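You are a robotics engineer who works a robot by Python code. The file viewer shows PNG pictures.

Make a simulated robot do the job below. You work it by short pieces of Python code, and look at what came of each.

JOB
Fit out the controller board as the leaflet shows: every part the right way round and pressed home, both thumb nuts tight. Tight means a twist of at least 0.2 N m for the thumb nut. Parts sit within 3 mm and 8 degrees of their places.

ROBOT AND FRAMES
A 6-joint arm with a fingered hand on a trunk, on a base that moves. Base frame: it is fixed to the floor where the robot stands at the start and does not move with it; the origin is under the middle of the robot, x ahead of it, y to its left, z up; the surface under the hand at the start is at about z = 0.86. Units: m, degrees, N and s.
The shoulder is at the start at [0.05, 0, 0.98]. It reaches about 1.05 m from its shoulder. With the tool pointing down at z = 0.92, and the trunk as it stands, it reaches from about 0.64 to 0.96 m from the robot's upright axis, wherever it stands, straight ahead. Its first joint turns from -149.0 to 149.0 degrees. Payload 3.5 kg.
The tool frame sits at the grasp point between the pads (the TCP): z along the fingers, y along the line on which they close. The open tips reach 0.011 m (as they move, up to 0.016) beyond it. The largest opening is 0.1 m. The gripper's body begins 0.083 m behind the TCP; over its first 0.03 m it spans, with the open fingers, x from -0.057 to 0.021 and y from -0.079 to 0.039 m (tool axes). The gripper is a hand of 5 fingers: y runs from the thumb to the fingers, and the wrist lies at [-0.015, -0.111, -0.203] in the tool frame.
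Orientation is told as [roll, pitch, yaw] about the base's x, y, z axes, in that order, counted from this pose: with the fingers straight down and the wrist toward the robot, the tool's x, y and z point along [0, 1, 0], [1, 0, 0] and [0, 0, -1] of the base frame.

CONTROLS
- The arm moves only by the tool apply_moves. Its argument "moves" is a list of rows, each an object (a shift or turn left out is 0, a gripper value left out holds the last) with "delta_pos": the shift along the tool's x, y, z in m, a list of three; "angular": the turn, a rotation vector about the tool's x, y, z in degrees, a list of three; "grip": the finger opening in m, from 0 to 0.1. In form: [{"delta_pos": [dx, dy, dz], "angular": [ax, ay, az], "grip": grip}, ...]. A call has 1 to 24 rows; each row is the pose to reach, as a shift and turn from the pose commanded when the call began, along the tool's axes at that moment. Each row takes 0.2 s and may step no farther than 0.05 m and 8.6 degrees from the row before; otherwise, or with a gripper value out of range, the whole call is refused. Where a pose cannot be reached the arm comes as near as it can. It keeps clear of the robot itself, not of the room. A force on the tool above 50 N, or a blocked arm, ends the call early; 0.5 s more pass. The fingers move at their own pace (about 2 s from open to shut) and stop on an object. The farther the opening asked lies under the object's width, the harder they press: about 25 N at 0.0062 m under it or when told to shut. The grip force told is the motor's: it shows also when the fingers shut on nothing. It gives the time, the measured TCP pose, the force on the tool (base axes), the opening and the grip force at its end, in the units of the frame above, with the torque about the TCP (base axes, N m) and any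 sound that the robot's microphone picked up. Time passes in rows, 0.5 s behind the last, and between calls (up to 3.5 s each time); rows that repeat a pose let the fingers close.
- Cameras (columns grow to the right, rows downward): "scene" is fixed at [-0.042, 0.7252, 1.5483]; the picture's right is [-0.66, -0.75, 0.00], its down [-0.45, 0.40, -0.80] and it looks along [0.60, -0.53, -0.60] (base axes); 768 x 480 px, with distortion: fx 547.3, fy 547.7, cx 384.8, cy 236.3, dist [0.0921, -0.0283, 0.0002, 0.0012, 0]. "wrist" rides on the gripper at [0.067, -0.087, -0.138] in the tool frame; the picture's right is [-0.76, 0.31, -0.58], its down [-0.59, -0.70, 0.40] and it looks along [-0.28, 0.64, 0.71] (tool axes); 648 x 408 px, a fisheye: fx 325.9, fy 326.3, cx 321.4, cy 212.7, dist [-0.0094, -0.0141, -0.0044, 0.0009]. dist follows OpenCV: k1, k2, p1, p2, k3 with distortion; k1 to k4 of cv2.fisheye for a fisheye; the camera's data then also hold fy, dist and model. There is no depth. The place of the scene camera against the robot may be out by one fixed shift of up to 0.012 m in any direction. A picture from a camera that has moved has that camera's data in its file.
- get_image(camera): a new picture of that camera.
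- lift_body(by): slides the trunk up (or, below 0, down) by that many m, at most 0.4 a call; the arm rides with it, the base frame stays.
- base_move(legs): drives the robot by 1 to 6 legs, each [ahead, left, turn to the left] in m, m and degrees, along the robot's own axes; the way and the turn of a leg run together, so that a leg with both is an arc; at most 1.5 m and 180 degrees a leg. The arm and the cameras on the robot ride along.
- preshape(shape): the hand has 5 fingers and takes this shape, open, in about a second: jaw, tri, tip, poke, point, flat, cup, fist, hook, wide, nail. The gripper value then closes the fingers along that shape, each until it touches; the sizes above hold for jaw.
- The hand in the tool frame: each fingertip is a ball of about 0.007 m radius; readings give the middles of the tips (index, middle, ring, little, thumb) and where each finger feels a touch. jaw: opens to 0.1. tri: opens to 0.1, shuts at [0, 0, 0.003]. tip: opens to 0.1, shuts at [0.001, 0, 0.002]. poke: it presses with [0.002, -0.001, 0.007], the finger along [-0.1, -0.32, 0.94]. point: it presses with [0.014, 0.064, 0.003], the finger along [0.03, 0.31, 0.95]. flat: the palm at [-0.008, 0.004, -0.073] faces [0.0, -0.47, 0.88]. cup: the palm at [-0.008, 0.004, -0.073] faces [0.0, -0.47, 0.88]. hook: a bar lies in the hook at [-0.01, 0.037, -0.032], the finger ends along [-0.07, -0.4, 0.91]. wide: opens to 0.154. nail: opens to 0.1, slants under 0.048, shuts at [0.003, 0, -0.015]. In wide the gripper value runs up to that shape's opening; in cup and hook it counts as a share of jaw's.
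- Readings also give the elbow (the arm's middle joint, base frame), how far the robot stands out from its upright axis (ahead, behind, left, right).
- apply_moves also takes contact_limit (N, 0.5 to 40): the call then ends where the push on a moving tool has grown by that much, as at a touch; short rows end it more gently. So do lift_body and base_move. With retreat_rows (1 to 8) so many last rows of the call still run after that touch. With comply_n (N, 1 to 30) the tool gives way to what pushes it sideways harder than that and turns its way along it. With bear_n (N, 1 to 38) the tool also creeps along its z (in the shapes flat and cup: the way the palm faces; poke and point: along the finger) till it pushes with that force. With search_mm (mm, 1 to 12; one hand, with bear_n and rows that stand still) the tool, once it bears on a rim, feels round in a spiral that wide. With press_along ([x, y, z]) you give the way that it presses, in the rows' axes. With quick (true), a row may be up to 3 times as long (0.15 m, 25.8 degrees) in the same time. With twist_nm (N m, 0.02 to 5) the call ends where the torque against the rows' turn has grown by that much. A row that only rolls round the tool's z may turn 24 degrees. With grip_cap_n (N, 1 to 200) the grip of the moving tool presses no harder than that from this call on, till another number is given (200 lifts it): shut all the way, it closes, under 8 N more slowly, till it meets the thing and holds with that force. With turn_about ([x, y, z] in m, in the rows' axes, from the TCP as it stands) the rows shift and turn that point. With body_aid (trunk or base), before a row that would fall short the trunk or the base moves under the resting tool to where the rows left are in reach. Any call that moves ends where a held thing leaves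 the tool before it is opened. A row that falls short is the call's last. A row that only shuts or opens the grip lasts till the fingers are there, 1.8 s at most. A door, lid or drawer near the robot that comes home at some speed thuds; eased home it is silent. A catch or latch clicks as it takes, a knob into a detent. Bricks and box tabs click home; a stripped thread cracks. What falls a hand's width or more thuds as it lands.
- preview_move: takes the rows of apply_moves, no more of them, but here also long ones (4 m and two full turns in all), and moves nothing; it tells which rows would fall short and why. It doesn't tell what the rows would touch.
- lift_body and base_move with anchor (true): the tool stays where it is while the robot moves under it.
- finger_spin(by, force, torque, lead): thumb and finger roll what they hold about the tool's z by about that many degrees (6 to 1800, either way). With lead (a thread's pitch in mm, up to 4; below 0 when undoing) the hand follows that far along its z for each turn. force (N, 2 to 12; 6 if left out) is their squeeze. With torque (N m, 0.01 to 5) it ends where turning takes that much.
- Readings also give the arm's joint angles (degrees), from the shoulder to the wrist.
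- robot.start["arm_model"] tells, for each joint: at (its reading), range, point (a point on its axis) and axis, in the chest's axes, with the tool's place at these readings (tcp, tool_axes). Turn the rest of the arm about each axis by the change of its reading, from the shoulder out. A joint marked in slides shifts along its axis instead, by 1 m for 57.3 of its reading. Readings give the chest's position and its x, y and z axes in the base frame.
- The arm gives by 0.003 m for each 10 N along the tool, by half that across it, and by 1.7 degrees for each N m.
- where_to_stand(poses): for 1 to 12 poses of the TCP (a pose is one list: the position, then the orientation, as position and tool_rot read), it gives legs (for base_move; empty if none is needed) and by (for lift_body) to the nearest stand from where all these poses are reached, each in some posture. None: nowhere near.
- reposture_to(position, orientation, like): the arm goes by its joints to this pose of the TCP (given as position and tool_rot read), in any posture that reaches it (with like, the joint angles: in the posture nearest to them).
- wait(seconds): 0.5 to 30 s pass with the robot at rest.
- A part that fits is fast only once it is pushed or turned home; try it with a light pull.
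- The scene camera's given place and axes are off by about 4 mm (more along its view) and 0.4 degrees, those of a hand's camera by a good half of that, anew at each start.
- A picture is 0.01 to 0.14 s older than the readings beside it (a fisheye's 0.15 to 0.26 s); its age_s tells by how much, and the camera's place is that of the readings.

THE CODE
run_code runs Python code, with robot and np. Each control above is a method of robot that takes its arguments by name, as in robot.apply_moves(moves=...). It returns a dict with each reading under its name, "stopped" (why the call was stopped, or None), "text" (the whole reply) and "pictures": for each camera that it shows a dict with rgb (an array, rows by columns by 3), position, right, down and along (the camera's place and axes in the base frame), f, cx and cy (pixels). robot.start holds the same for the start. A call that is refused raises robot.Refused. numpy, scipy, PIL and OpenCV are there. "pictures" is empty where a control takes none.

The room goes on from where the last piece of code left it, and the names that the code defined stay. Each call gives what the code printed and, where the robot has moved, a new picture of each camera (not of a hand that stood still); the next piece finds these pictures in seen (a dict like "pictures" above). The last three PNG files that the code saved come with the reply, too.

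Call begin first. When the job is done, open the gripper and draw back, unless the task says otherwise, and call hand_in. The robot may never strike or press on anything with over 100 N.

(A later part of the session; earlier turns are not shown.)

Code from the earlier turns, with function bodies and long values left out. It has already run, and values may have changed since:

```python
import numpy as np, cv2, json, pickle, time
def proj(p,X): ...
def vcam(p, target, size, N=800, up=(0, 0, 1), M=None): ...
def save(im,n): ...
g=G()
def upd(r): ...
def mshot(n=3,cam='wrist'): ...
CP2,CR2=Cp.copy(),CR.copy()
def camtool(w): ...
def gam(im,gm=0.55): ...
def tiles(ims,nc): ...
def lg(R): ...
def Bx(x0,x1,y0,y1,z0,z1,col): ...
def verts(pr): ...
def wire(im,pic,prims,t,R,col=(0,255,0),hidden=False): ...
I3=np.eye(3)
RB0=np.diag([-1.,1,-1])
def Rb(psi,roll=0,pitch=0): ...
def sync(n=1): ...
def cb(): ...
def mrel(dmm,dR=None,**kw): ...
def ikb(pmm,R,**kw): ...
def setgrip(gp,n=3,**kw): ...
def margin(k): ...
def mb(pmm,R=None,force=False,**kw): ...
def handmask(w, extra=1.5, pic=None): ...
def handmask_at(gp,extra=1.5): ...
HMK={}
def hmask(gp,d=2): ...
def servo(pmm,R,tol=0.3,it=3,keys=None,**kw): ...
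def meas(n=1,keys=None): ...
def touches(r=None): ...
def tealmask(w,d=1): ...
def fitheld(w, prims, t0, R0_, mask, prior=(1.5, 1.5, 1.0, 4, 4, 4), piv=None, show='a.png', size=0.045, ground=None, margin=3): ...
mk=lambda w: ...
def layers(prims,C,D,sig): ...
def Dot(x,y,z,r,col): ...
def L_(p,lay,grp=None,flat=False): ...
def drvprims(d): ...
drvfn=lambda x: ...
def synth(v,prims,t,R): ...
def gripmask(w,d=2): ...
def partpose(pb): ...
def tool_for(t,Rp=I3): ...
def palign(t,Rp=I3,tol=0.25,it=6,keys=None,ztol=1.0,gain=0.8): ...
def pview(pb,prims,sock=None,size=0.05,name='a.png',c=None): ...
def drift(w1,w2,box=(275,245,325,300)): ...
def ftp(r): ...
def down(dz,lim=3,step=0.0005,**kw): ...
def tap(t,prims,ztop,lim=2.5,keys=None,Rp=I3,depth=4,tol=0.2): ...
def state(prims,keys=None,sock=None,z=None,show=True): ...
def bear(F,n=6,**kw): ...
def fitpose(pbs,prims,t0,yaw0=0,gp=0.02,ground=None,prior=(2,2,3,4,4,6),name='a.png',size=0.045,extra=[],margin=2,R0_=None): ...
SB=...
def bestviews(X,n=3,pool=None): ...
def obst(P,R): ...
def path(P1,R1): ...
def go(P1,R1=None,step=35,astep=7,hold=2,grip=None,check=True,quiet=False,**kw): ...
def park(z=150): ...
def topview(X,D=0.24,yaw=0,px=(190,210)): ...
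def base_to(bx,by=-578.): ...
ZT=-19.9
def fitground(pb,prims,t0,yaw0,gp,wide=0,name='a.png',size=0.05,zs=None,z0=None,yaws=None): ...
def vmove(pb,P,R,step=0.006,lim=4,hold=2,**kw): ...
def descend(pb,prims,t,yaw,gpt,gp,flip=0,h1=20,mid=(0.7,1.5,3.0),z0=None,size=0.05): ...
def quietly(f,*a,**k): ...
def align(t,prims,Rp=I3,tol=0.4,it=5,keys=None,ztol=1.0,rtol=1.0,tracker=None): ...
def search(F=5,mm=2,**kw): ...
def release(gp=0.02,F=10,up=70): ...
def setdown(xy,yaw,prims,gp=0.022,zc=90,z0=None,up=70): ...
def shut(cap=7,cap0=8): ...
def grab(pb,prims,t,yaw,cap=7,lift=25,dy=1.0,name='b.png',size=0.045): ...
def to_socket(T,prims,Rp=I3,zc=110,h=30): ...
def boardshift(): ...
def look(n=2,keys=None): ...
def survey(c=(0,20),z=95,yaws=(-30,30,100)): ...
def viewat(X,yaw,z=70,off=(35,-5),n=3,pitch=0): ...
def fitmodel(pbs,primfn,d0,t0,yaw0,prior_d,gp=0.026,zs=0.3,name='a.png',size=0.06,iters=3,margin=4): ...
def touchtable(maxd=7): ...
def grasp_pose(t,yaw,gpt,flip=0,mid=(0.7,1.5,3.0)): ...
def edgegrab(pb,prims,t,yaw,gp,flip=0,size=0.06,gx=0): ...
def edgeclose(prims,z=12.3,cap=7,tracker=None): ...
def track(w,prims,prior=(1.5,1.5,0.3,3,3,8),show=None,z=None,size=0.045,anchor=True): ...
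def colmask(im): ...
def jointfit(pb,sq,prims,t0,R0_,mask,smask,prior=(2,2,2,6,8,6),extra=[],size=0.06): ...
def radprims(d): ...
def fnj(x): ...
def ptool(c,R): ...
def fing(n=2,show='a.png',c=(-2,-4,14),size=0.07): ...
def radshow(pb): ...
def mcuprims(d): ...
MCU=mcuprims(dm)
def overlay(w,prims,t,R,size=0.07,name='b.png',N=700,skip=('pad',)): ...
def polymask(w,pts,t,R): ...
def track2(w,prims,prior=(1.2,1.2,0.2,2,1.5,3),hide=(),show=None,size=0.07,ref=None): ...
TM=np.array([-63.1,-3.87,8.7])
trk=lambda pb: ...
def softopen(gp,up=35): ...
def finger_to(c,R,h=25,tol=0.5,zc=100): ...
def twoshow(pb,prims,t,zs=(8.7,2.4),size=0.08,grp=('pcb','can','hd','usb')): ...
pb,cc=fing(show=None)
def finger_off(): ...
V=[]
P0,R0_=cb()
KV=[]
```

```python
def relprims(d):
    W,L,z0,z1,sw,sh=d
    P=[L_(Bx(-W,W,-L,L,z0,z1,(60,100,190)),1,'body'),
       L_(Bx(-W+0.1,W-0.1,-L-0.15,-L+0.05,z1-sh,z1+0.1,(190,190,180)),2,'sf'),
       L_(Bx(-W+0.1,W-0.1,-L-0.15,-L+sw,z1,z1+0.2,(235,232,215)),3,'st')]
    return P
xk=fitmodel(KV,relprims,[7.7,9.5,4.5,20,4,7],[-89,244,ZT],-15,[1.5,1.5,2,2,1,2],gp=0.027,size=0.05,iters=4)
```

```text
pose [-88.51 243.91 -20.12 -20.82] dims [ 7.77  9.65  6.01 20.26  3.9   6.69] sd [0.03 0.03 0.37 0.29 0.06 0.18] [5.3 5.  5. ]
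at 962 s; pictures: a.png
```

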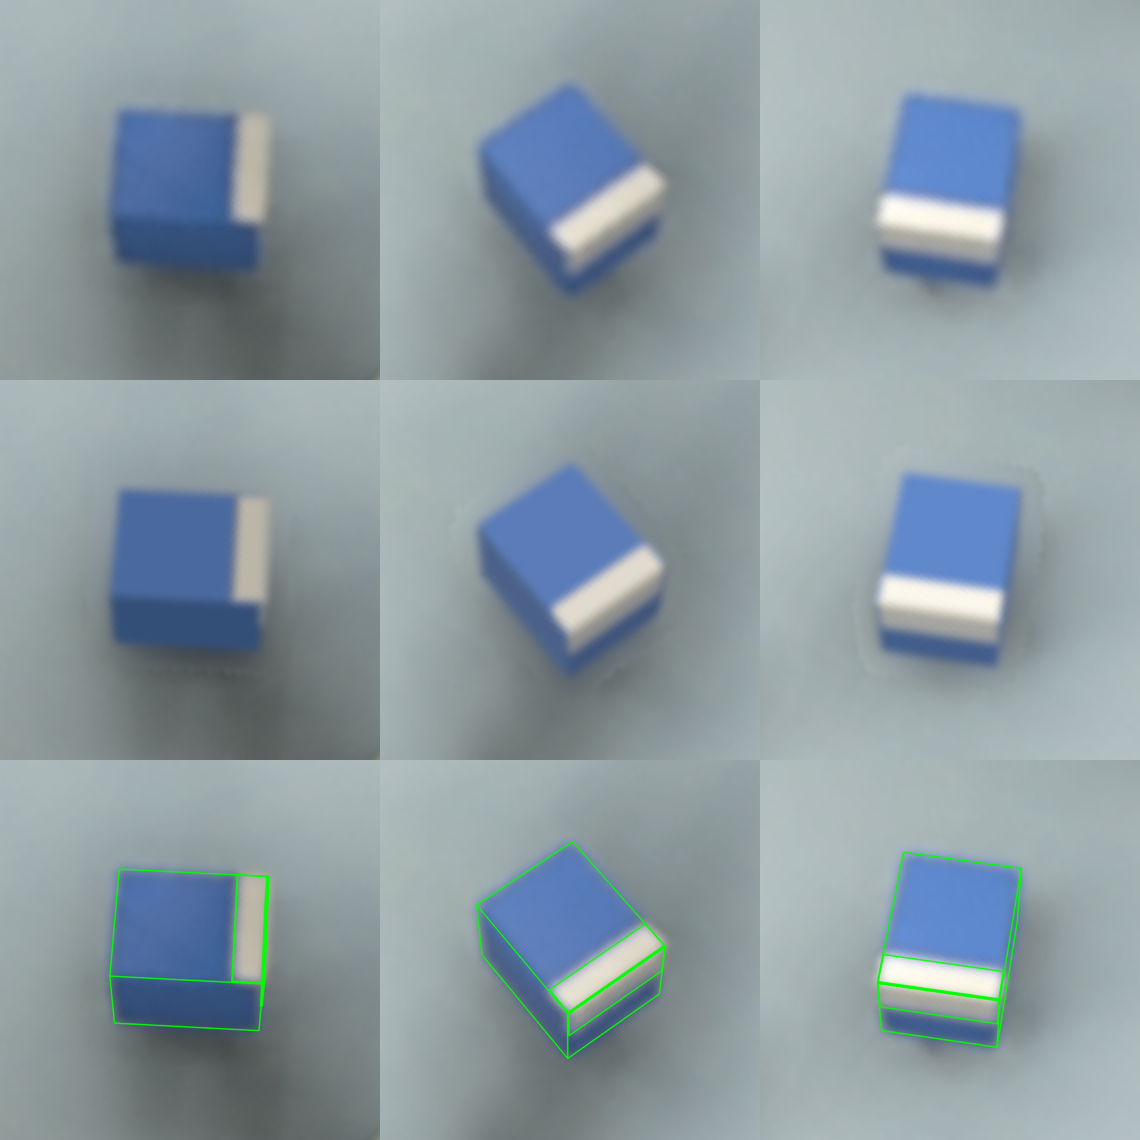

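```python
REL=relprims([7.75,9.6,5.7,20.2,3.9,6.8])
t=np.array([xk[0],xk[1],ZT]); yaw=xk[3]
MK=(0.5,0.3,3.2)
P,R=grasp_pose(t,yaw,[0,0,13.5],0,mid=MK); print(ikb(P,R),ikb([162,11,-3],Rb(-35)))
go(P+[0,0,45],R,quiet=True,grip=0.029)
pb=look(3); t,yaw=fitground(pb,REL,t,yaw,0.029,size=0.05)
pb,t,yaw=descend(pb,REL,t,yaw,[0,0,13.5],0.029,mid=MK,h1=22)
```

```text
{'yaw': -23.5, 'el': -8.8, 'L': 0.735, 'bend': 45.3, 'ok': True} {'yaw': -49.4, 'el': -9.6, 'L': 0.685, 'bend': 45.0, 'ok': True}
ground pose [-87.48 244.16 -20.87] yaw -22.0 sd [0.26 0.17 0.57 0.32] [5.9] reading
ground pose [-85.9  242.92 -20.74] yaw -21.8 sd [0.29 0.18 0.54 0.36] [5.] reading
ground pose [-85.45 243.21 -20.69] yaw -21.7 sd [0.33 0.2  0.55 0.39] [6.6] reading
left to go (tool axes) [-0.41  0.41  0.12] [-0.1  0.2  0.3] t=966.7 idx [ 0.2 20.9  4.9] th [  0.1 -22.    3.3] gf 0.0 touch None F [0.4, -0.3, -0.6]
at 967 s; pictures: scene, wrist, a.png
```

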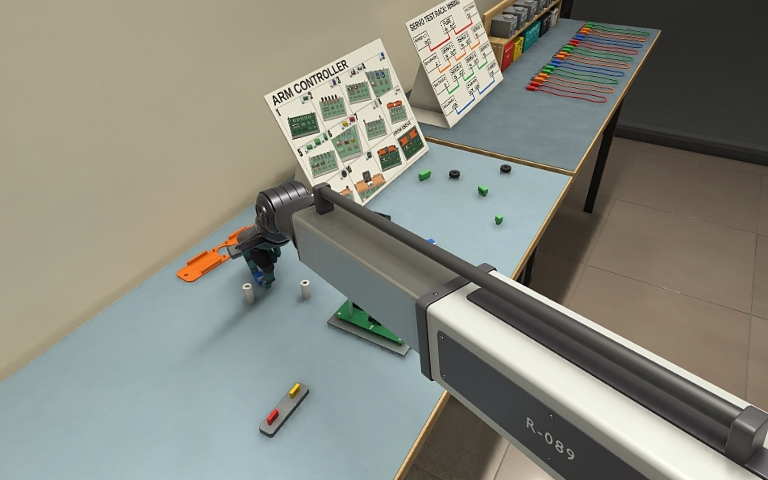

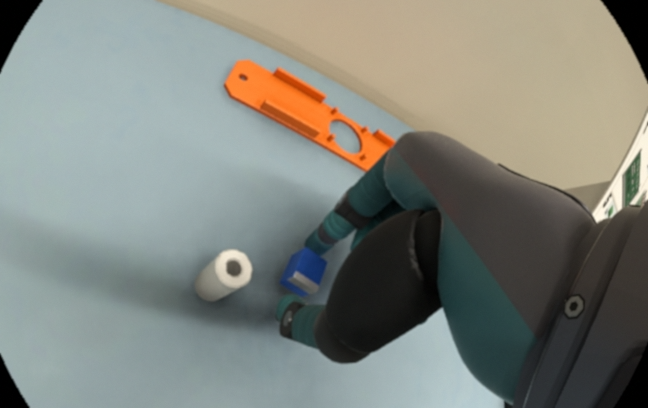

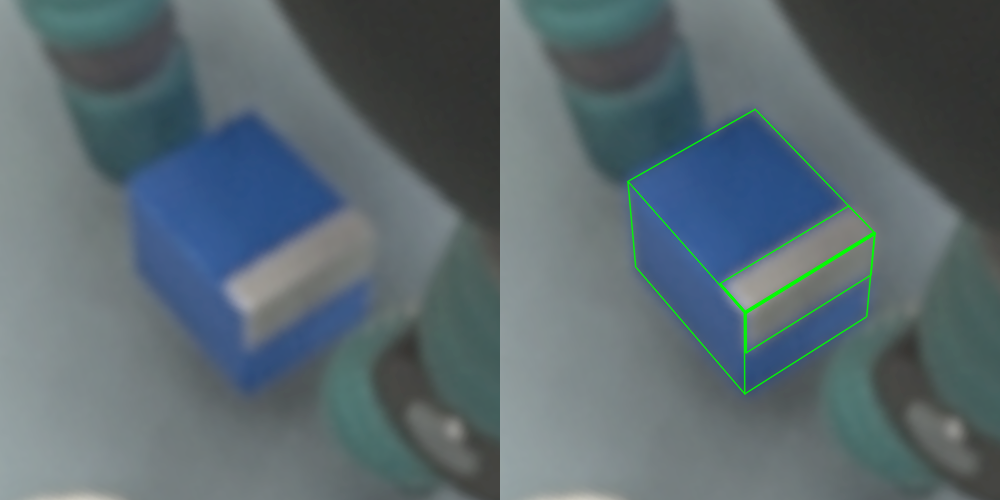

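```python
def touchmean(n=8):
    T=[];F=[]
    for i in range(n):
        r=upd(robot.wait(seconds=0.5)); tc=r.get('touch')
        if tc and tc[0] and tc[4]: T.append([tc[0],tc[4]]); F.append([r['fingertips'][0],r['fingertips'][4]])
    T=np.array(T)*1e3; F=np.array(F)*1e3
    print('touch',T.mean(0).round(2).tolist(),'sd',T.std(0).mean().round(2),'mid',T.mean((0,1)).round(2),'tips mid',F.mean((0,1)).round(2)); return T.mean(0)
grab(pb,REL,t,yaw,cap=7,lift=12,dy=0)
T=touchmean()
```

```text
tH at table [ 0.14  0.91 16.82]
t=968.4 idx [ 0.8 14.8  2.9] th [ -0.4 -14.3   1.3] gf 8.1 touch [[0.6, 11.2, 2.4], [-0.6, -8.1, 1.8]] F [-0.2, 0.1, 1.0]
t=969.3 idx [ 0.8 14.7  2.1] th [ -0.4 -14.5   1.5] gf 7.3 touch [[1.5, 9.9, 3.0], [0.0, -9.1, 1.8]] F [0.9, 0.0, 0.0]
t=970.5 idx [ 0.8 14.7  2.1] th [ -0.4 -14.5   1.5] gf 7.7 touch [[1.3, 10.4, 3.1], [-0.2, -9.0, 2.1]] F [0.1, -0.6, -1.0] None
held dx [ 0.26 -0.15  0.15  2.41  0.75 -0.59] sd [0.13 0.2  0.27 0.62 0.49 0.37] e [6.6] t [ 0.58  1.68 17.  ] rot vs nominal [ 1.5  0.9 -0.8]
touch [[0.87, 9.82, 2.88], [-0.11, -9.12, 1.92]] sd 0.42 mid [0.38 0.35 2.4 ] tips mid [0.2 0.1 1.8]
at 975 s; pictures: scene, wrist, b.png
```

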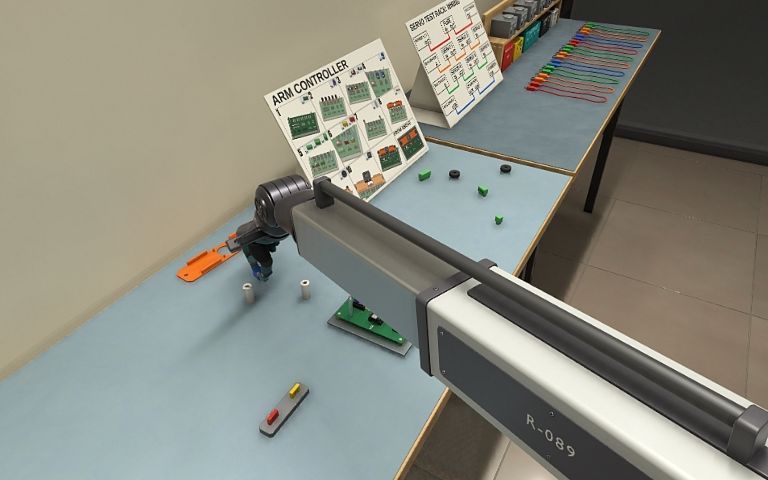

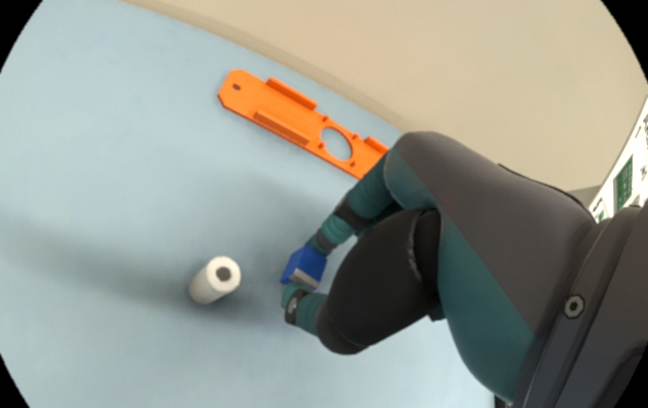

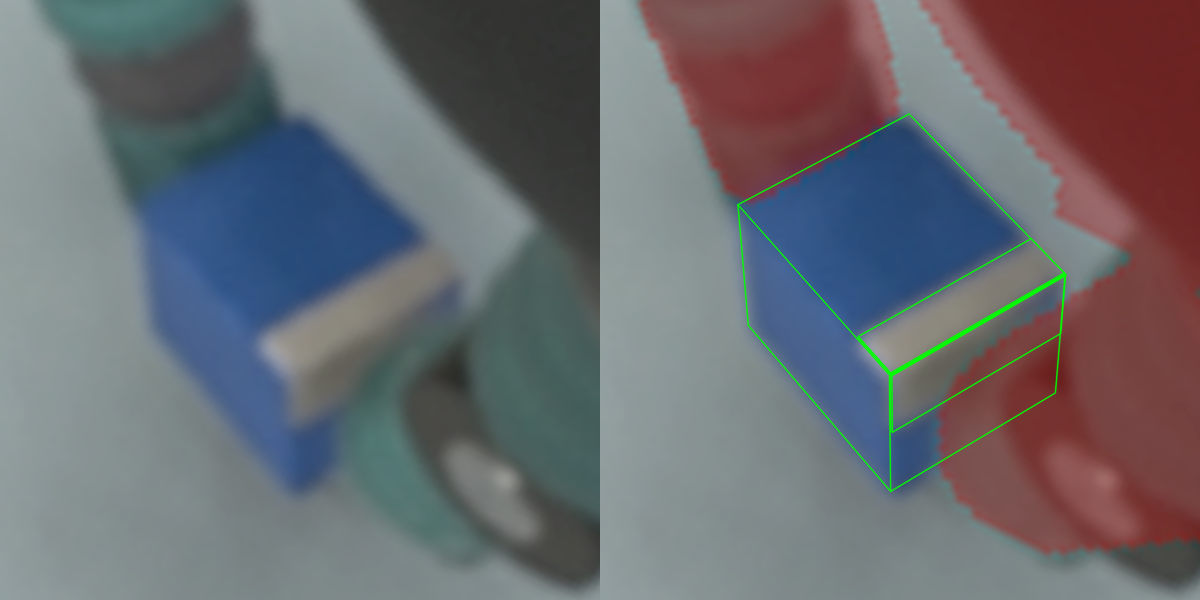

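```python
def depthfit(w,prims,T,zs,hide=(),prior=(1.5,1.5,0.05,3,3,4)):
    mid=T.mean(0); out=[]
    t0=g.tH.copy(); R0_=g.RH.copy(); C=CP2*1e3
    for z in zs:
        t=t0+(t0-C)/(t0-C)[2]*(z-t0[2]); quietly(track2,w,prims,prior=prior,hide=hide,ref=(t,R0_))
        loc_=g.RH.T@(mid-g.tH); out.append((z,loc_[1],g.tH.copy(),g.RH.copy())); print(z,g.tH.round(2),lg(g.RH@RB0).round(1),'pinch in part',loc_.round(2))
    return out
r=mrel([0,0,40],step=0.01,hold=1,quiet=True)
w=mshot(3); o=depthfit(w,REL,T,(14,15.5,17))
track2(w,REL,prior=(1.5,1.5,5,3,3,4),ref=(o[1][2],o[1][3]))
g.tH,g.RH=o[1][2],o[1][3]
TK2=np.array([83.36,-3.9,8.7]); TK1=np.array([46.55,-3.87,8.7])
to_socket(TK2,REL,zc=100,h=25)
pb=look(3); print(pb['ok']); track2(pb,REL,prior=(1.5,1.5,0.05,3,3,4),ref=(o[1][2],o[1][3]),show='b.png',size=0.05); tp,Rq=partpose(pb); print(tp,lg(Rq))
def sceneshow(prims,t,R,size=0.07,name='a.png',n=4):
    sq=dict(SB); sq['rgb']=mshot(n,'scene')['rgb']
    c=np.vstack([verts(p) for p in prims]); c=R@((c.min(0)+c.max(0))/2)+np.array(t)*1e-3
    v=vcam(sq,c,size,600); im=gam(v['rgb'],0.65)
    save(np.hstack([im,wire(im.copy(),v,[p for p in prims if p['grp'] not in('pin','pad','hd')],np.array(t)*1e-3,R)]),name); return sq
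sq=sceneshow(REL,tp,Rq)
```

```text
14 [ 1.85 -0.42 14.04] [ 0.6  0.1 -0.5] pinch in part [ 1.45  0.64 11.65]
15.5 [ 1.33  0.52 15.51] [ 0.4  0.6 -0.8] pinch in part [ 0.8  -0.27 13.12]
17 [ 0.82  1.55 17.  ] [ 0.   1.2 -1.1] pinch in part [ 0.11 -1.21 14.6 ]
held dx [-0.9   1.35  2.1  -0.59  0.82 -0.36] sd [0.19 0.29 0.44 0.46 0.4  0.29] e [7.6] t [ 0.61  1.99 17.6 ] rot vs nominal [-0.2  1.4 -1.2]
at [86.3 -4.3 48.9] yaw -0.9 F [0.4, -0.1, -0.4] gf 7.2
True
held dx [ 0.05 -0.17  0.    0.11  0.01  0.57] sd [0.1  0.17 0.05 0.86 0.79 0.39] e [9.1] t [ 1.38  0.34 15.51] rot vs nominal [ 0.5  0.6 -0.2]
[85.6923 -5.0012 33.3766] [-0.3019 -0.229  -0.7624]
at 981 s; pictures: scene, wrist, b.png, a.png
```

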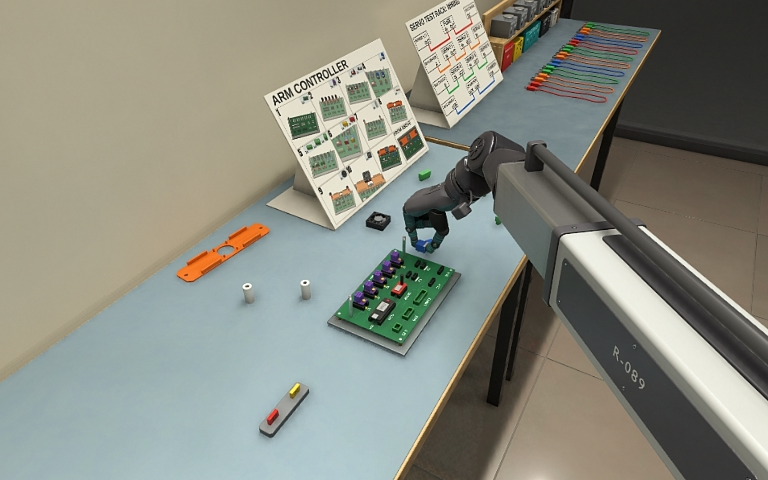

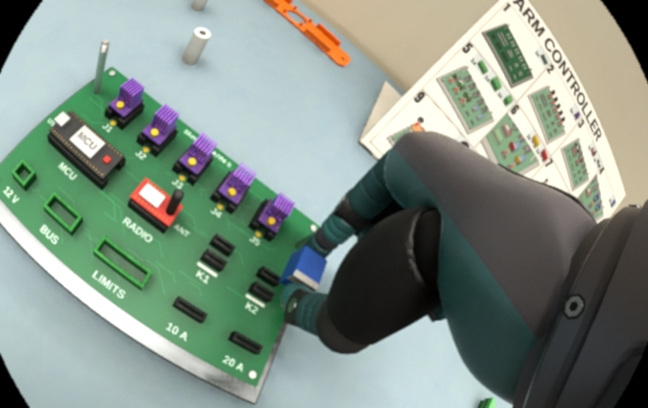

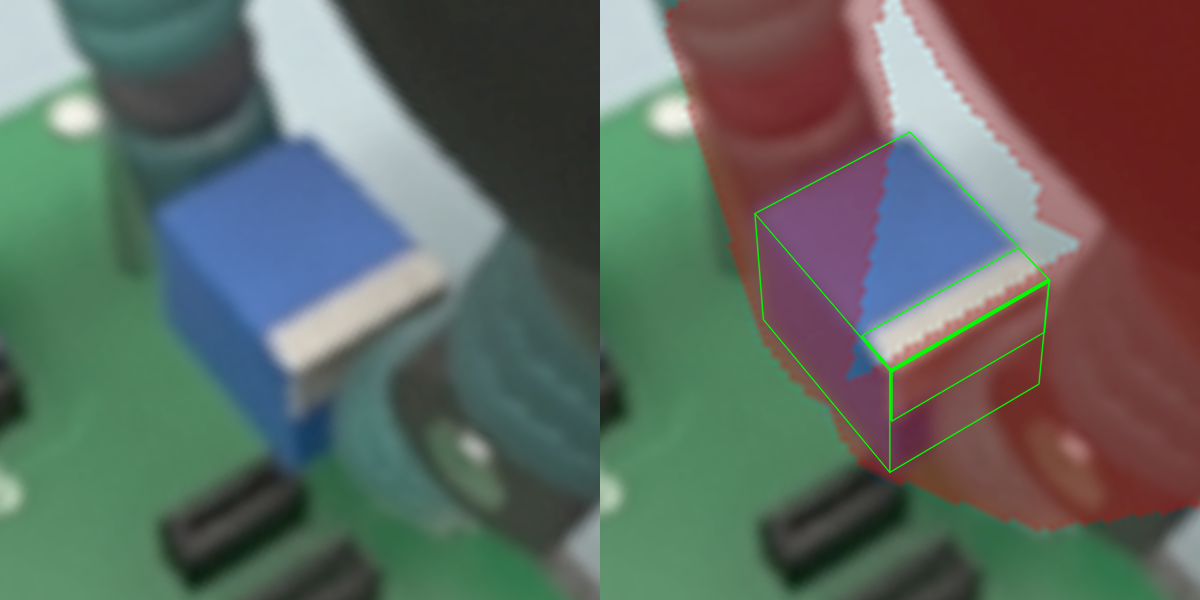

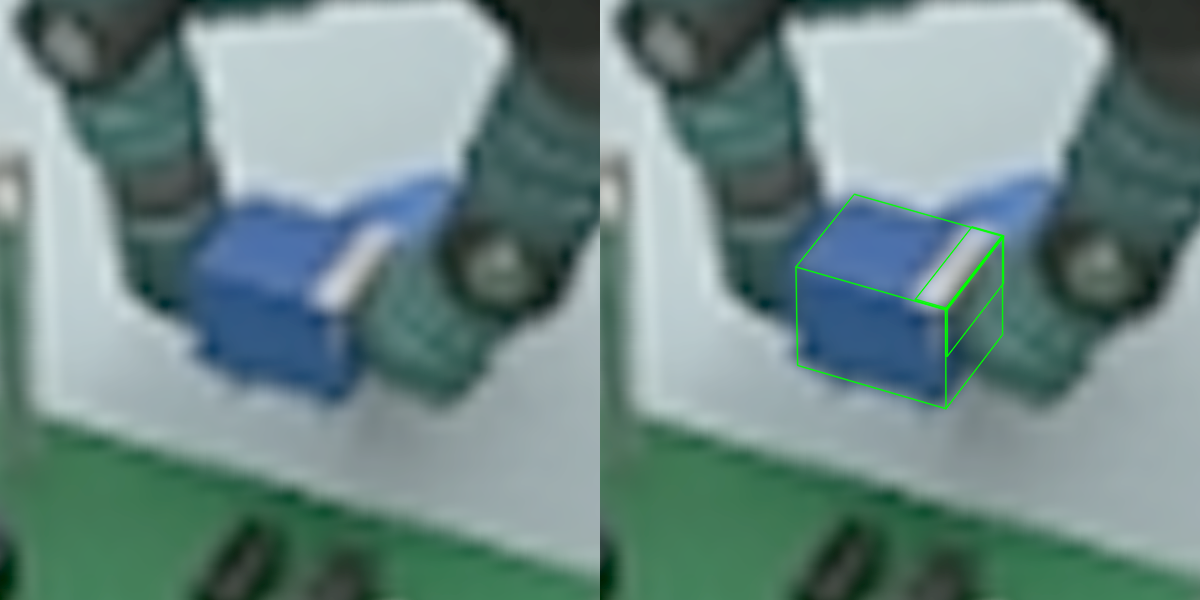

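```python
g.mask=gripmask(w)
def track2(w,prims,prior=(1.2,1.2,0.2,2,1.5,3),hide=(),show=None,size=0.06,ref=None):
    t0,R0_=ref or g.ref
    mask=gripmask(w) if g.mask is None else g.mask
    if hide: mask=mask|polymask(w,hide,t0,R0_)
    g.tH,g.RH=fitheld(w,prims,t0,R0_,mask,prior=prior,show=show,piv=np.array([0.5,t0[1],3.0]),size=size)
def atdepth(t0,z): C=CP2*1e3; return t0+(t0-C)/(t0-C)[2]*(z-t0[2])
g.ref=(atdepth(o[1][2],15.8),o[1][3])
trk=lambda pb:track2(pb,REL,prior=(1.0,1.0,0.05,2,1.5,3))
trk(pb)
P,R=tool_for([83.36,-3.9,14],I3); r=vmove(pb,P,R,step=0.004); print(r['stopped'],ftp(r))
pb=align([83.36,-3.9,10.8],REL,tol=0.35,it=6,tracker=trk)
pview(pb,REL,None,size=0.055); print(ftp(g.r))
```

```text
held dx [-0.09 -0.12  0.    0.31 -1.75 -0.21] sd [0.06 0.11 0.05 0.54 0.4  0.27] e [7.3] t [ 0.74  0.49 15.82] rot vs nominal [ 0.7 -1.1 -1. ]
None t=982.8 idx [ 0.8 14.7  2.1] th [ -0.8 -15.6   2.9] gf 7.5 touch [[1.0, 9.6, 3.8], [0.5, -9.1, 2.2]] F [-0.3, 0.3, -0.3]
 part err [ 0.5  -0.56 -2.54] [ 1.3 -0.4  0.1] | in hand [ 0.9 -0.2 15.8] [ 2.3 -0.8 -0.8]
 part err [-0.44  0.45 -0.62] [-0.1 -0.1  0.2] | in hand [ 1.  -0.2 15.8] [ 2.2 -0.7 -0.8]
 part err [ 1.34 -0.09 -0.69] [ 0.1 -0.4  2.2] | in hand [ 1.3 -0.  15.8] [ 2.5 -0.3  1.2]
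 part err [-0.54 -0.06  0.88] [-0.5  0.  -0.2] | in hand [ 1.3  0.1 15.8] [ 2.2 -0.5  1.1]
 part err [-0.74  0.21 -0.16] [ 0.3  0.  -1.7] | in hand [ 1.1 -0.1 15.8] [ 3.  -0.4 -0.3]
 part err [-0.06  0.25 -0.11] [ 0.4 -0.1  0.1] | in hand [ 1.1 -0.1 15.8] [ 3.  -0.4 -0.2]
t=988.0 idx [ 0.8 14.7  2.1] th [  0.  -15.2   2. ] gf 7.1 touch [[1.3, 9.4, 3.6], [-0.1, -8.6, 2.2]] F [0.5, -0.2, -0.2]
at 988 s; pictures: scene, wrist, a.png
```

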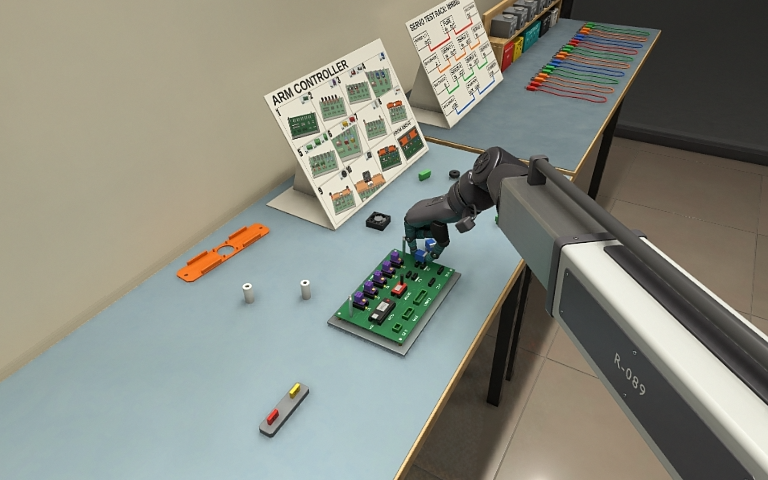

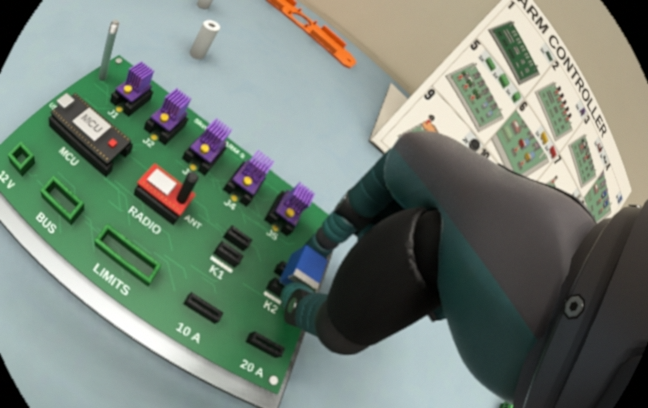

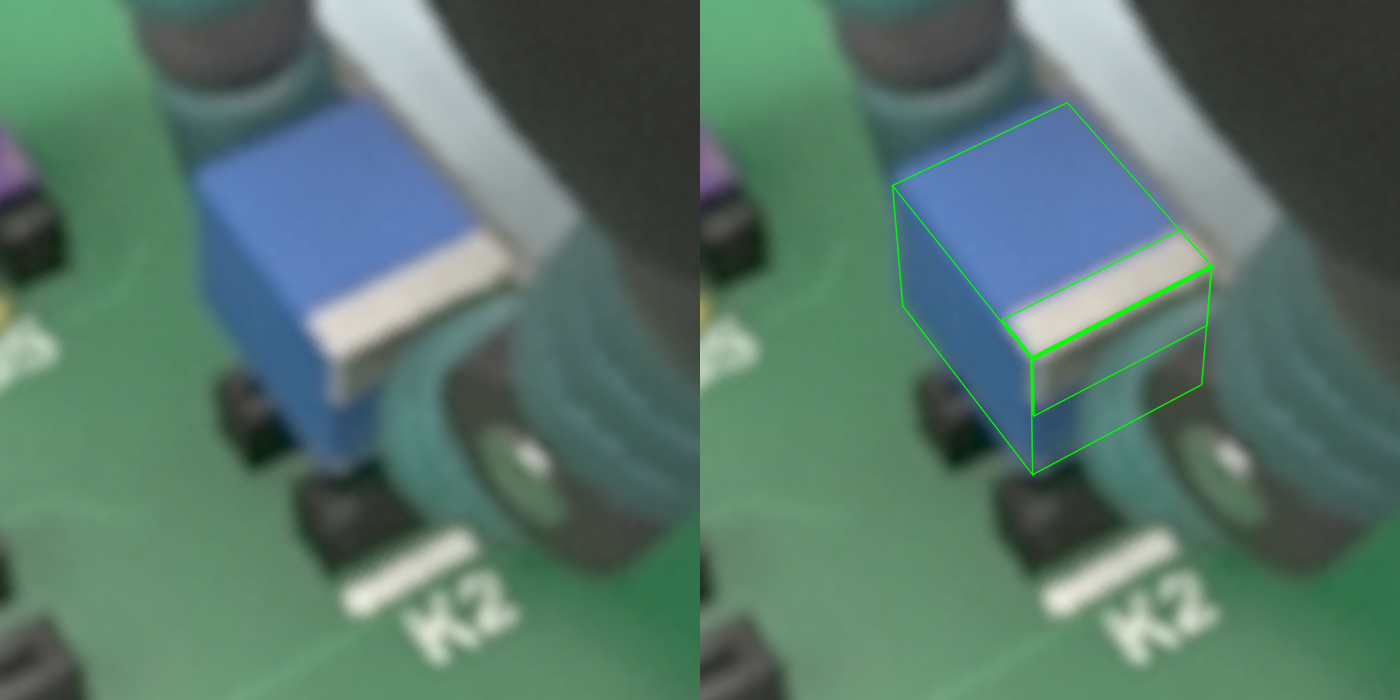

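```python
def thumbmask(w):
    m=gripmask(w).copy(); ct=camtool(w); ft=w['ft']; ui=proj(ct,ft[0])[0]; ut=proj(ct,ft[4])[0]
    v,u=np.mgrid[:m.shape[0],:m.shape[1]]
    pm=HMK[0.004].copy(); pm[:,:326]=0; pm[:262,:340]=0
    pm=cv2.dilate(pm,np.ones((5,5),np.uint8))>0
    ax=(ut-ui)/np.linalg.norm(ut-ui); side=((u-(ui[0]+ut[0])/2)*ax[0]+(v-(ui[1]+ut[1])/2)*ax[1])>0
    return (m&side)|pm
g.mask=thumbmask(w)
track2(pb,REL,prior=(1.0,1.0,0.05,3,2,3),show='b.png',size=0.05); tp,Rq=partpose(pb); print(tp,lg(Rq))
track2(pb,REL,prior=(1.0,1.0,3,3,2,3)); tp,Rq=partpose(pb); print(tp,lg(Rq))
T=touchmean(); 
track2(pb,REL,prior=(1.0,1.0,0.05,3,2,3)); print(g.RH.T@(T.mean(0)-g.tH))
sq=sceneshow(REL,*partpose(pb))
```

```text
held dx [ 0.04 -0.01  0.    1.54 -0.98  0.48] sd [0.07 0.09 0.05 0.43 0.4  0.28] e [8.1] t [ 1.04  0.33 15.81] rot vs nominal [ 1.9 -0.3 -0.3]
[83.4426 -3.6884 10.9268] [ 0.7177  0.0734 -0.0116]
held dx [ 0.05 -0.01  0.01  1.56 -0.89  0.43] sd [0.2  0.3  0.45 0.44 0.4  0.28] e [8.2] t [ 1.07  0.33 15.81] rot vs nominal [ 2.  -0.3 -0.4]
[83.4105 -3.6923 10.9258] [0.7055 0.1621 0.0383]
touch [[0.94, 9.77, 3.06], [-0.05, -9.05, 2.01]] sd 0.33 mid [0.44 0.36 2.54] tips mid [ 0.4  -0.25  2.05]
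held dx [ 0.04 -0.01  0.    1.54 -0.98  0.48] sd [0.07 0.09 0.05 0.43 0.4  0.28] e [8.1] t [ 1.04  0.33 15.81] rot vs nominal [ 1.9 -0.3 -0.3]
[ 0.677  -0.4235 13.2609]
at 992 s; pictures: scene, wrist, b.png, a.png
```

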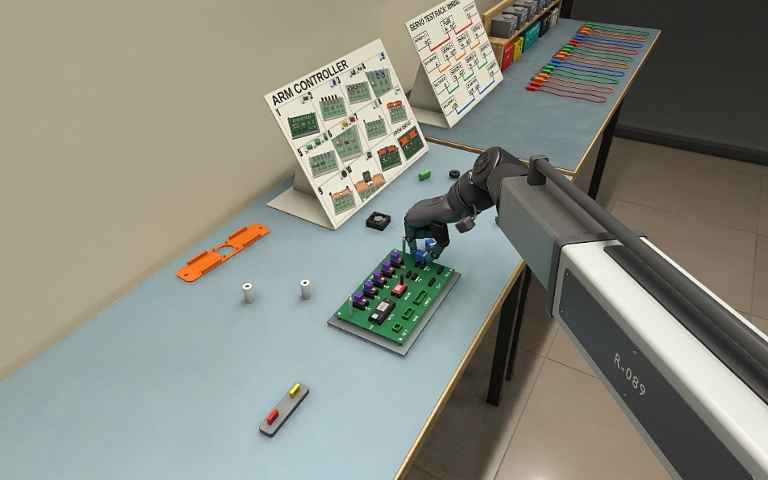

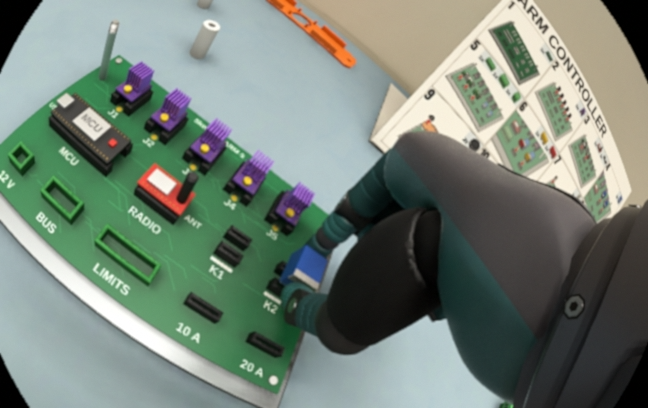

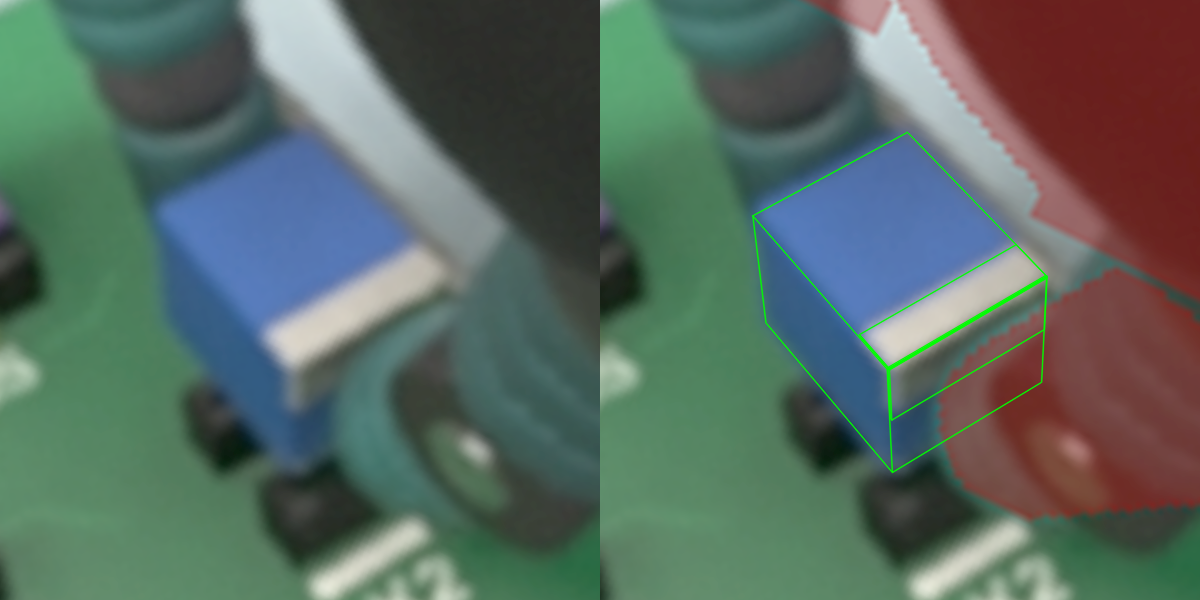

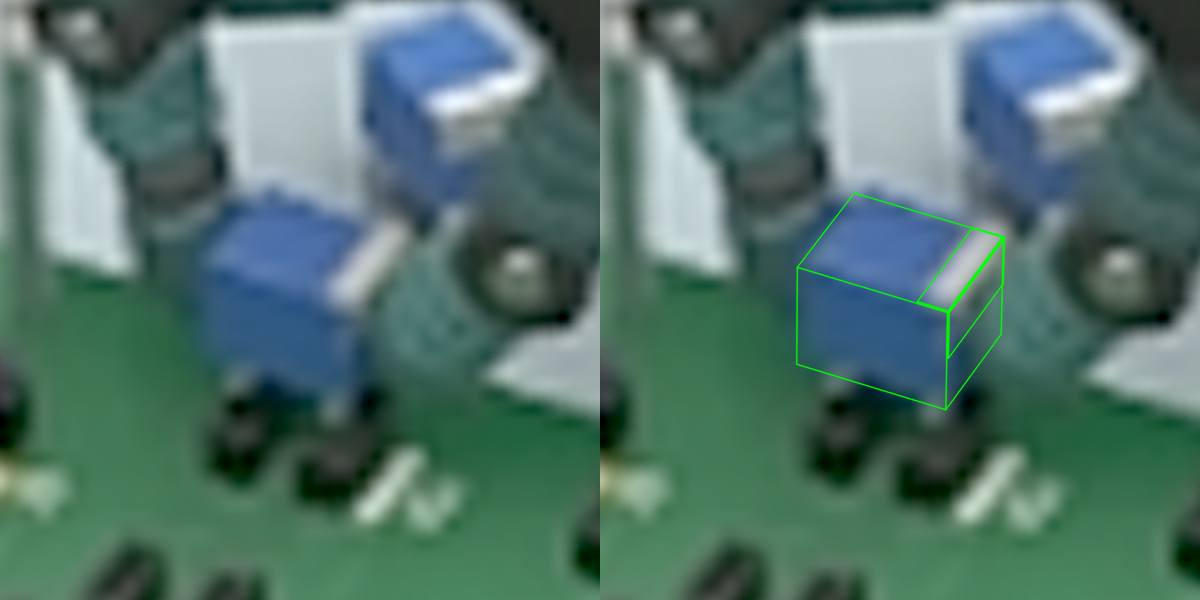

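```python
g.ref=(atdepth(g.tH,15.3),g.RH.copy()); trk=lambda pb:track2(pb,REL,prior=(1.0,1.0,0.05,3,2,3)); trk(pb)
r=down(6,lim=2.5,step=0.0005); pb=look(2); print('rigid',partpose(pb)[0].round(2))
r=bear(6,8); pb=look(2); print('rigid',partpose(pb)[0].round(2))
def refit(pb,prims,**kw):
    track2(pb,prims,prior=(0.5,0.3,3,3,4,4),**kw); tp,Rq=partpose(pb); print('refit',tp.round(2),lg(Rq).round(1))
refit(pb,REL); pview(pb,REL,None,size=0.055)
```

```text
held dx [ 0.01 -0.06  0.    0.19 -0.03  0.07] sd [0.07 0.09 0.05 0.42 0.4  0.28] e [8.2] t [ 1.24 -0.05 15.3 ] rot vs nominal [ 2.1 -0.4 -0.3]
stopped: stopped in row 10: the force on the tool changed by as much as was asked; the commanded po
t=994.7 idx [ 0.8 14.7  2.1] th [  0.  -15.2   2. ] gf 7.0 touch [[1.3, 9.4, 2.3], [-0.5, -9.2, 2.1]] F [0.0, 0.6, 0.2] Fb [-0.6  0.2  0.2] []
rigid [82.7  -4.16  7.72]
bear 6 t=996.4 idx [ 0.8 14.7  2.1] th [ -0.4 -14.7   2.3] gf 6.4 touch [[-0.2, 11.5, 3.2], [-0.3, -7.6, 2.1]] F [-0.3, -0.8, 4.0] mean [0.5, -0.41, 4.25] | []
rigid [83.03 -4.22  5.84]
held dx [-0.27 -0.07 -2.15  2.57  3.29 -0.36] sd [0.15 0.22 0.33 0.41 0.38 0.28] e [7.9] t [ 1.67 -0.57 13.07] rot vs nominal [ 4.5  2.9 -0.8]
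refit [82.61 -4.85  8.04] [-1.7  3.2  0.5]
at 996 s; pictures: scene, wrist, a.png
```

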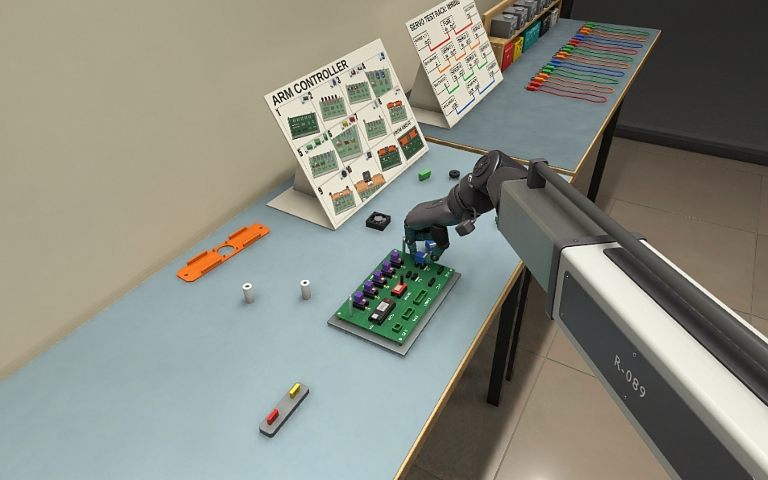

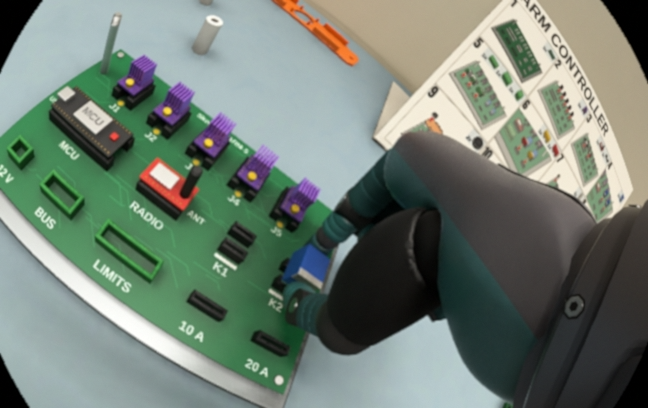

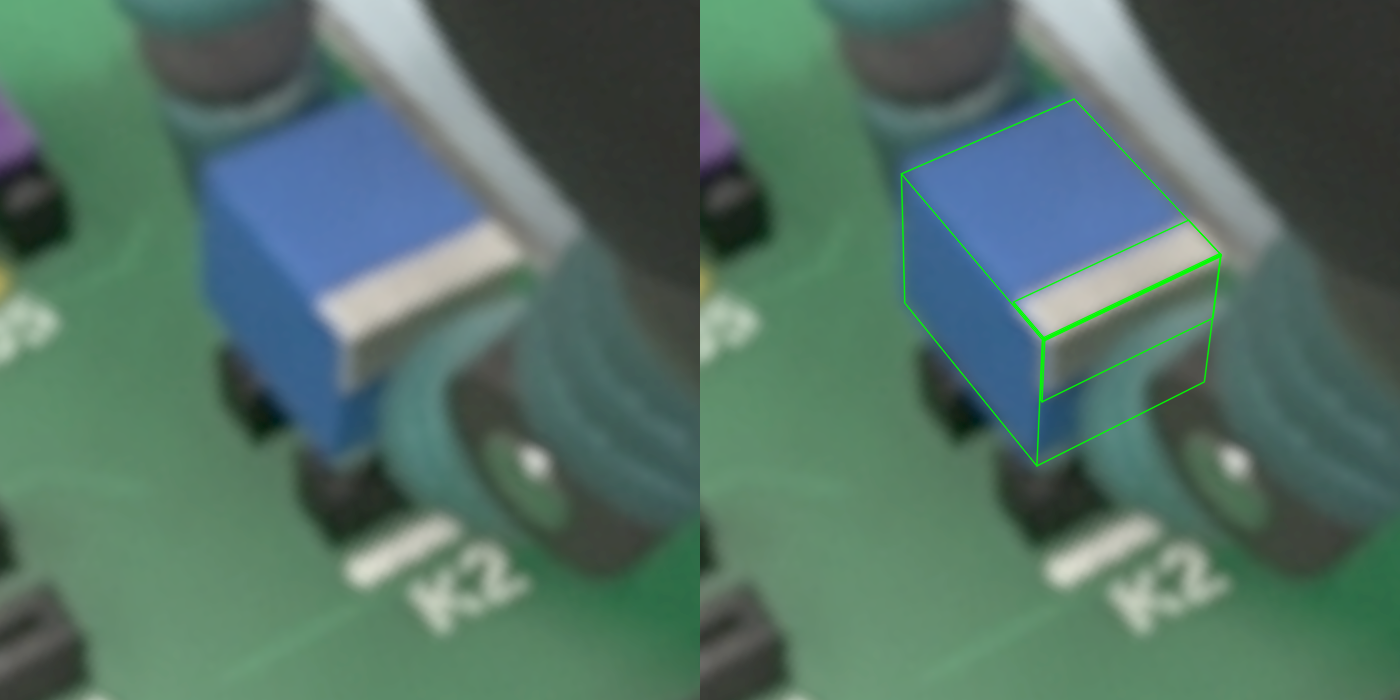

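```python
r=setgrip(0.0,3,grip_cap_n=11); print(ftp(r))
r=bear(9,3,search_mm=1.5); print(r['text'][-400:])
pb=look(2); print('rigid',partpose(pb)[0].round(2)); g.ref=(g.tH.copy(),g.RH.copy())
track2(pb,REL,prior=(1,1,3,4,4,4)); tp,Rq=partpose(pb); print(tp,lg(Rq)); pview(pb,REL,None,size=0.055)
```

```text
t=997.5 idx [ 1.4 14.6  2.7] th [ -0.4 -15.4   3.3] gf 10.8 touch [[2.1, 8.8, 3.7], [0.5, -10.4, 2.9]] F [1.9, -1.0, 6.7]
bear 9 t=1013.8 idx [ 1.4 14.6  2.7] th [  0.3 -13.6   2.8] gf 10.8 touch [[1.6, 9.6, 3.1], [0.9, -8.0, 3.0]] F [3.3, -0.3, 3.6] mean [-0.36, -0.74, 5.28] | ['the tool went since the first touch: [0.0005, -0.0016, -0.0029]']
1479, 1.1086]
joints allow a turn about the tool's z of: [190.0, -100.0]
the tool went since the first touch: [0.0005, -0.0016, -0.0029]
trunk travel left (down, up): [-0.691, 0.019]
robot x, y, heading: [-0.1852, 0.4296, 19.2]
stands out: [0.612, 0.326, 0.31, 0.555]
chest position: [-0.1859, 0.4259, 1.1955]
chest axes: [[0.9469, 0.3215, 0.0008], [-0.3215, 0.9469, 0.0005], [-0.0006, -0.0007, 1.0]]
rigid [84.63 -4.21  5.2 ]
held dx [ 0.59 -0.84 -0.53 -1.32  6.18  0.47] sd [0.2  0.32 0.46 0.43 0.38 0.26] e [7.1] t [ 3.33 -1.17 12.36] rot vs nominal [ 3.1  9.1 -0.6]
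[82.9809 -4.8281  5.9249] [-1.0777 10.1158  0.7591]
at 1014 s; pictures: scene, wrist, a.png
```

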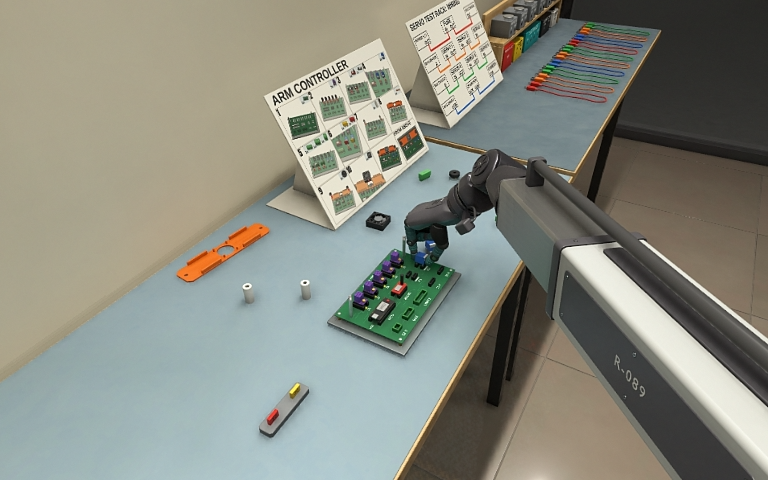

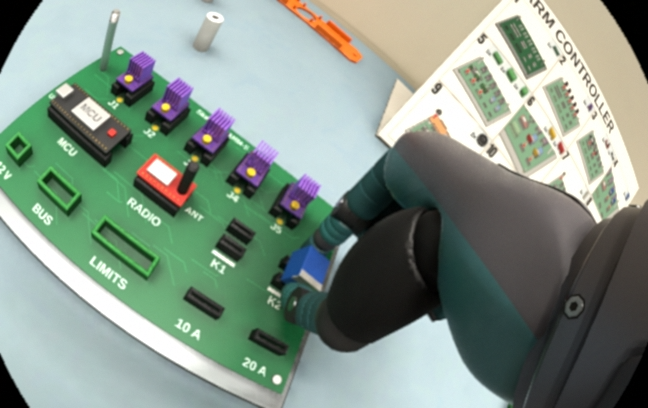

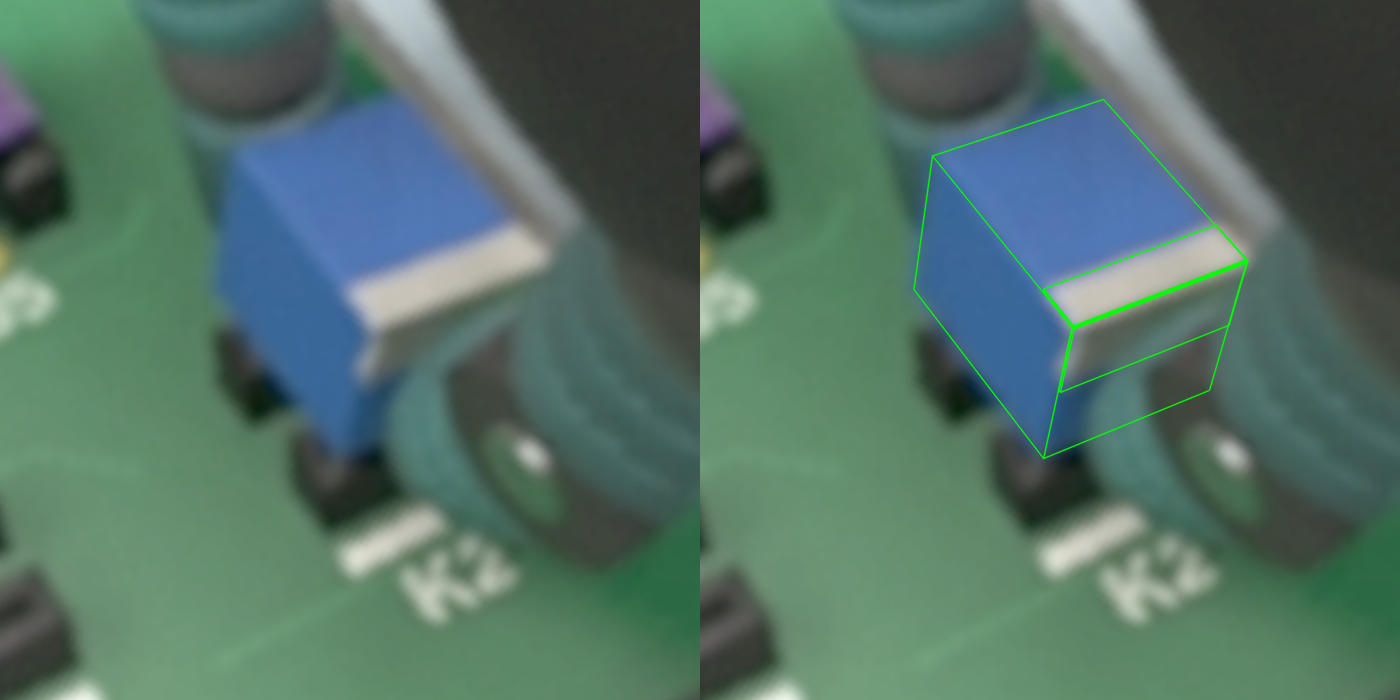

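```python
r=mrel([-2.0,0.3,0],hold=2,quiet=True,step=0.0005); print(ftp(r))
def chk(prims,size=0.055):
    pb=look(2); g.ref=(g.tH.copy(),g.RH.copy())
    quietly(track2,pb,prims,prior=(1,1,3,4,5,4)); tp,Rq=partpose(pb); print('part',tp.round(2),lg(Rq).round(1),'in hand',g.tH.round(1),pb['ok']); pview(pb,prims,None,size=size); return pb
pb=chk(REL)
r=bear(12,8); pb=chk(REL)
```

```text
t=1015.3 idx [ 0.4 13.7  2. ] th [  0.3 -13.6   2.8] gf 11.1 touch [[1.3, 9.7, 2.9], [0.4, -8.8, 3.6]] F [3.3, -0.9, 2.9]
part [83.11 -4.5   5.26] [-0.3  6.9  0.9] in hand [ 1.8 -0.5 13.3] True
bear 12 t=1017.1 idx [ 0.4 13.7  2. ] th [  0.3 -13.6   2.8] gf 11.2 touch [[1.2, 10.3, 3.2], [-0.3, -8.4, 3.2]] F [0.3, -3.8, 10.3] mean [1.88, -3.0, 9.33] | []
part [83.08 -4.26  4.24] [0.4 8.9 0.1] in hand [ 2.  -0.3 12.3] True
at 1017 s; pictures: scene, wrist, a.png
```

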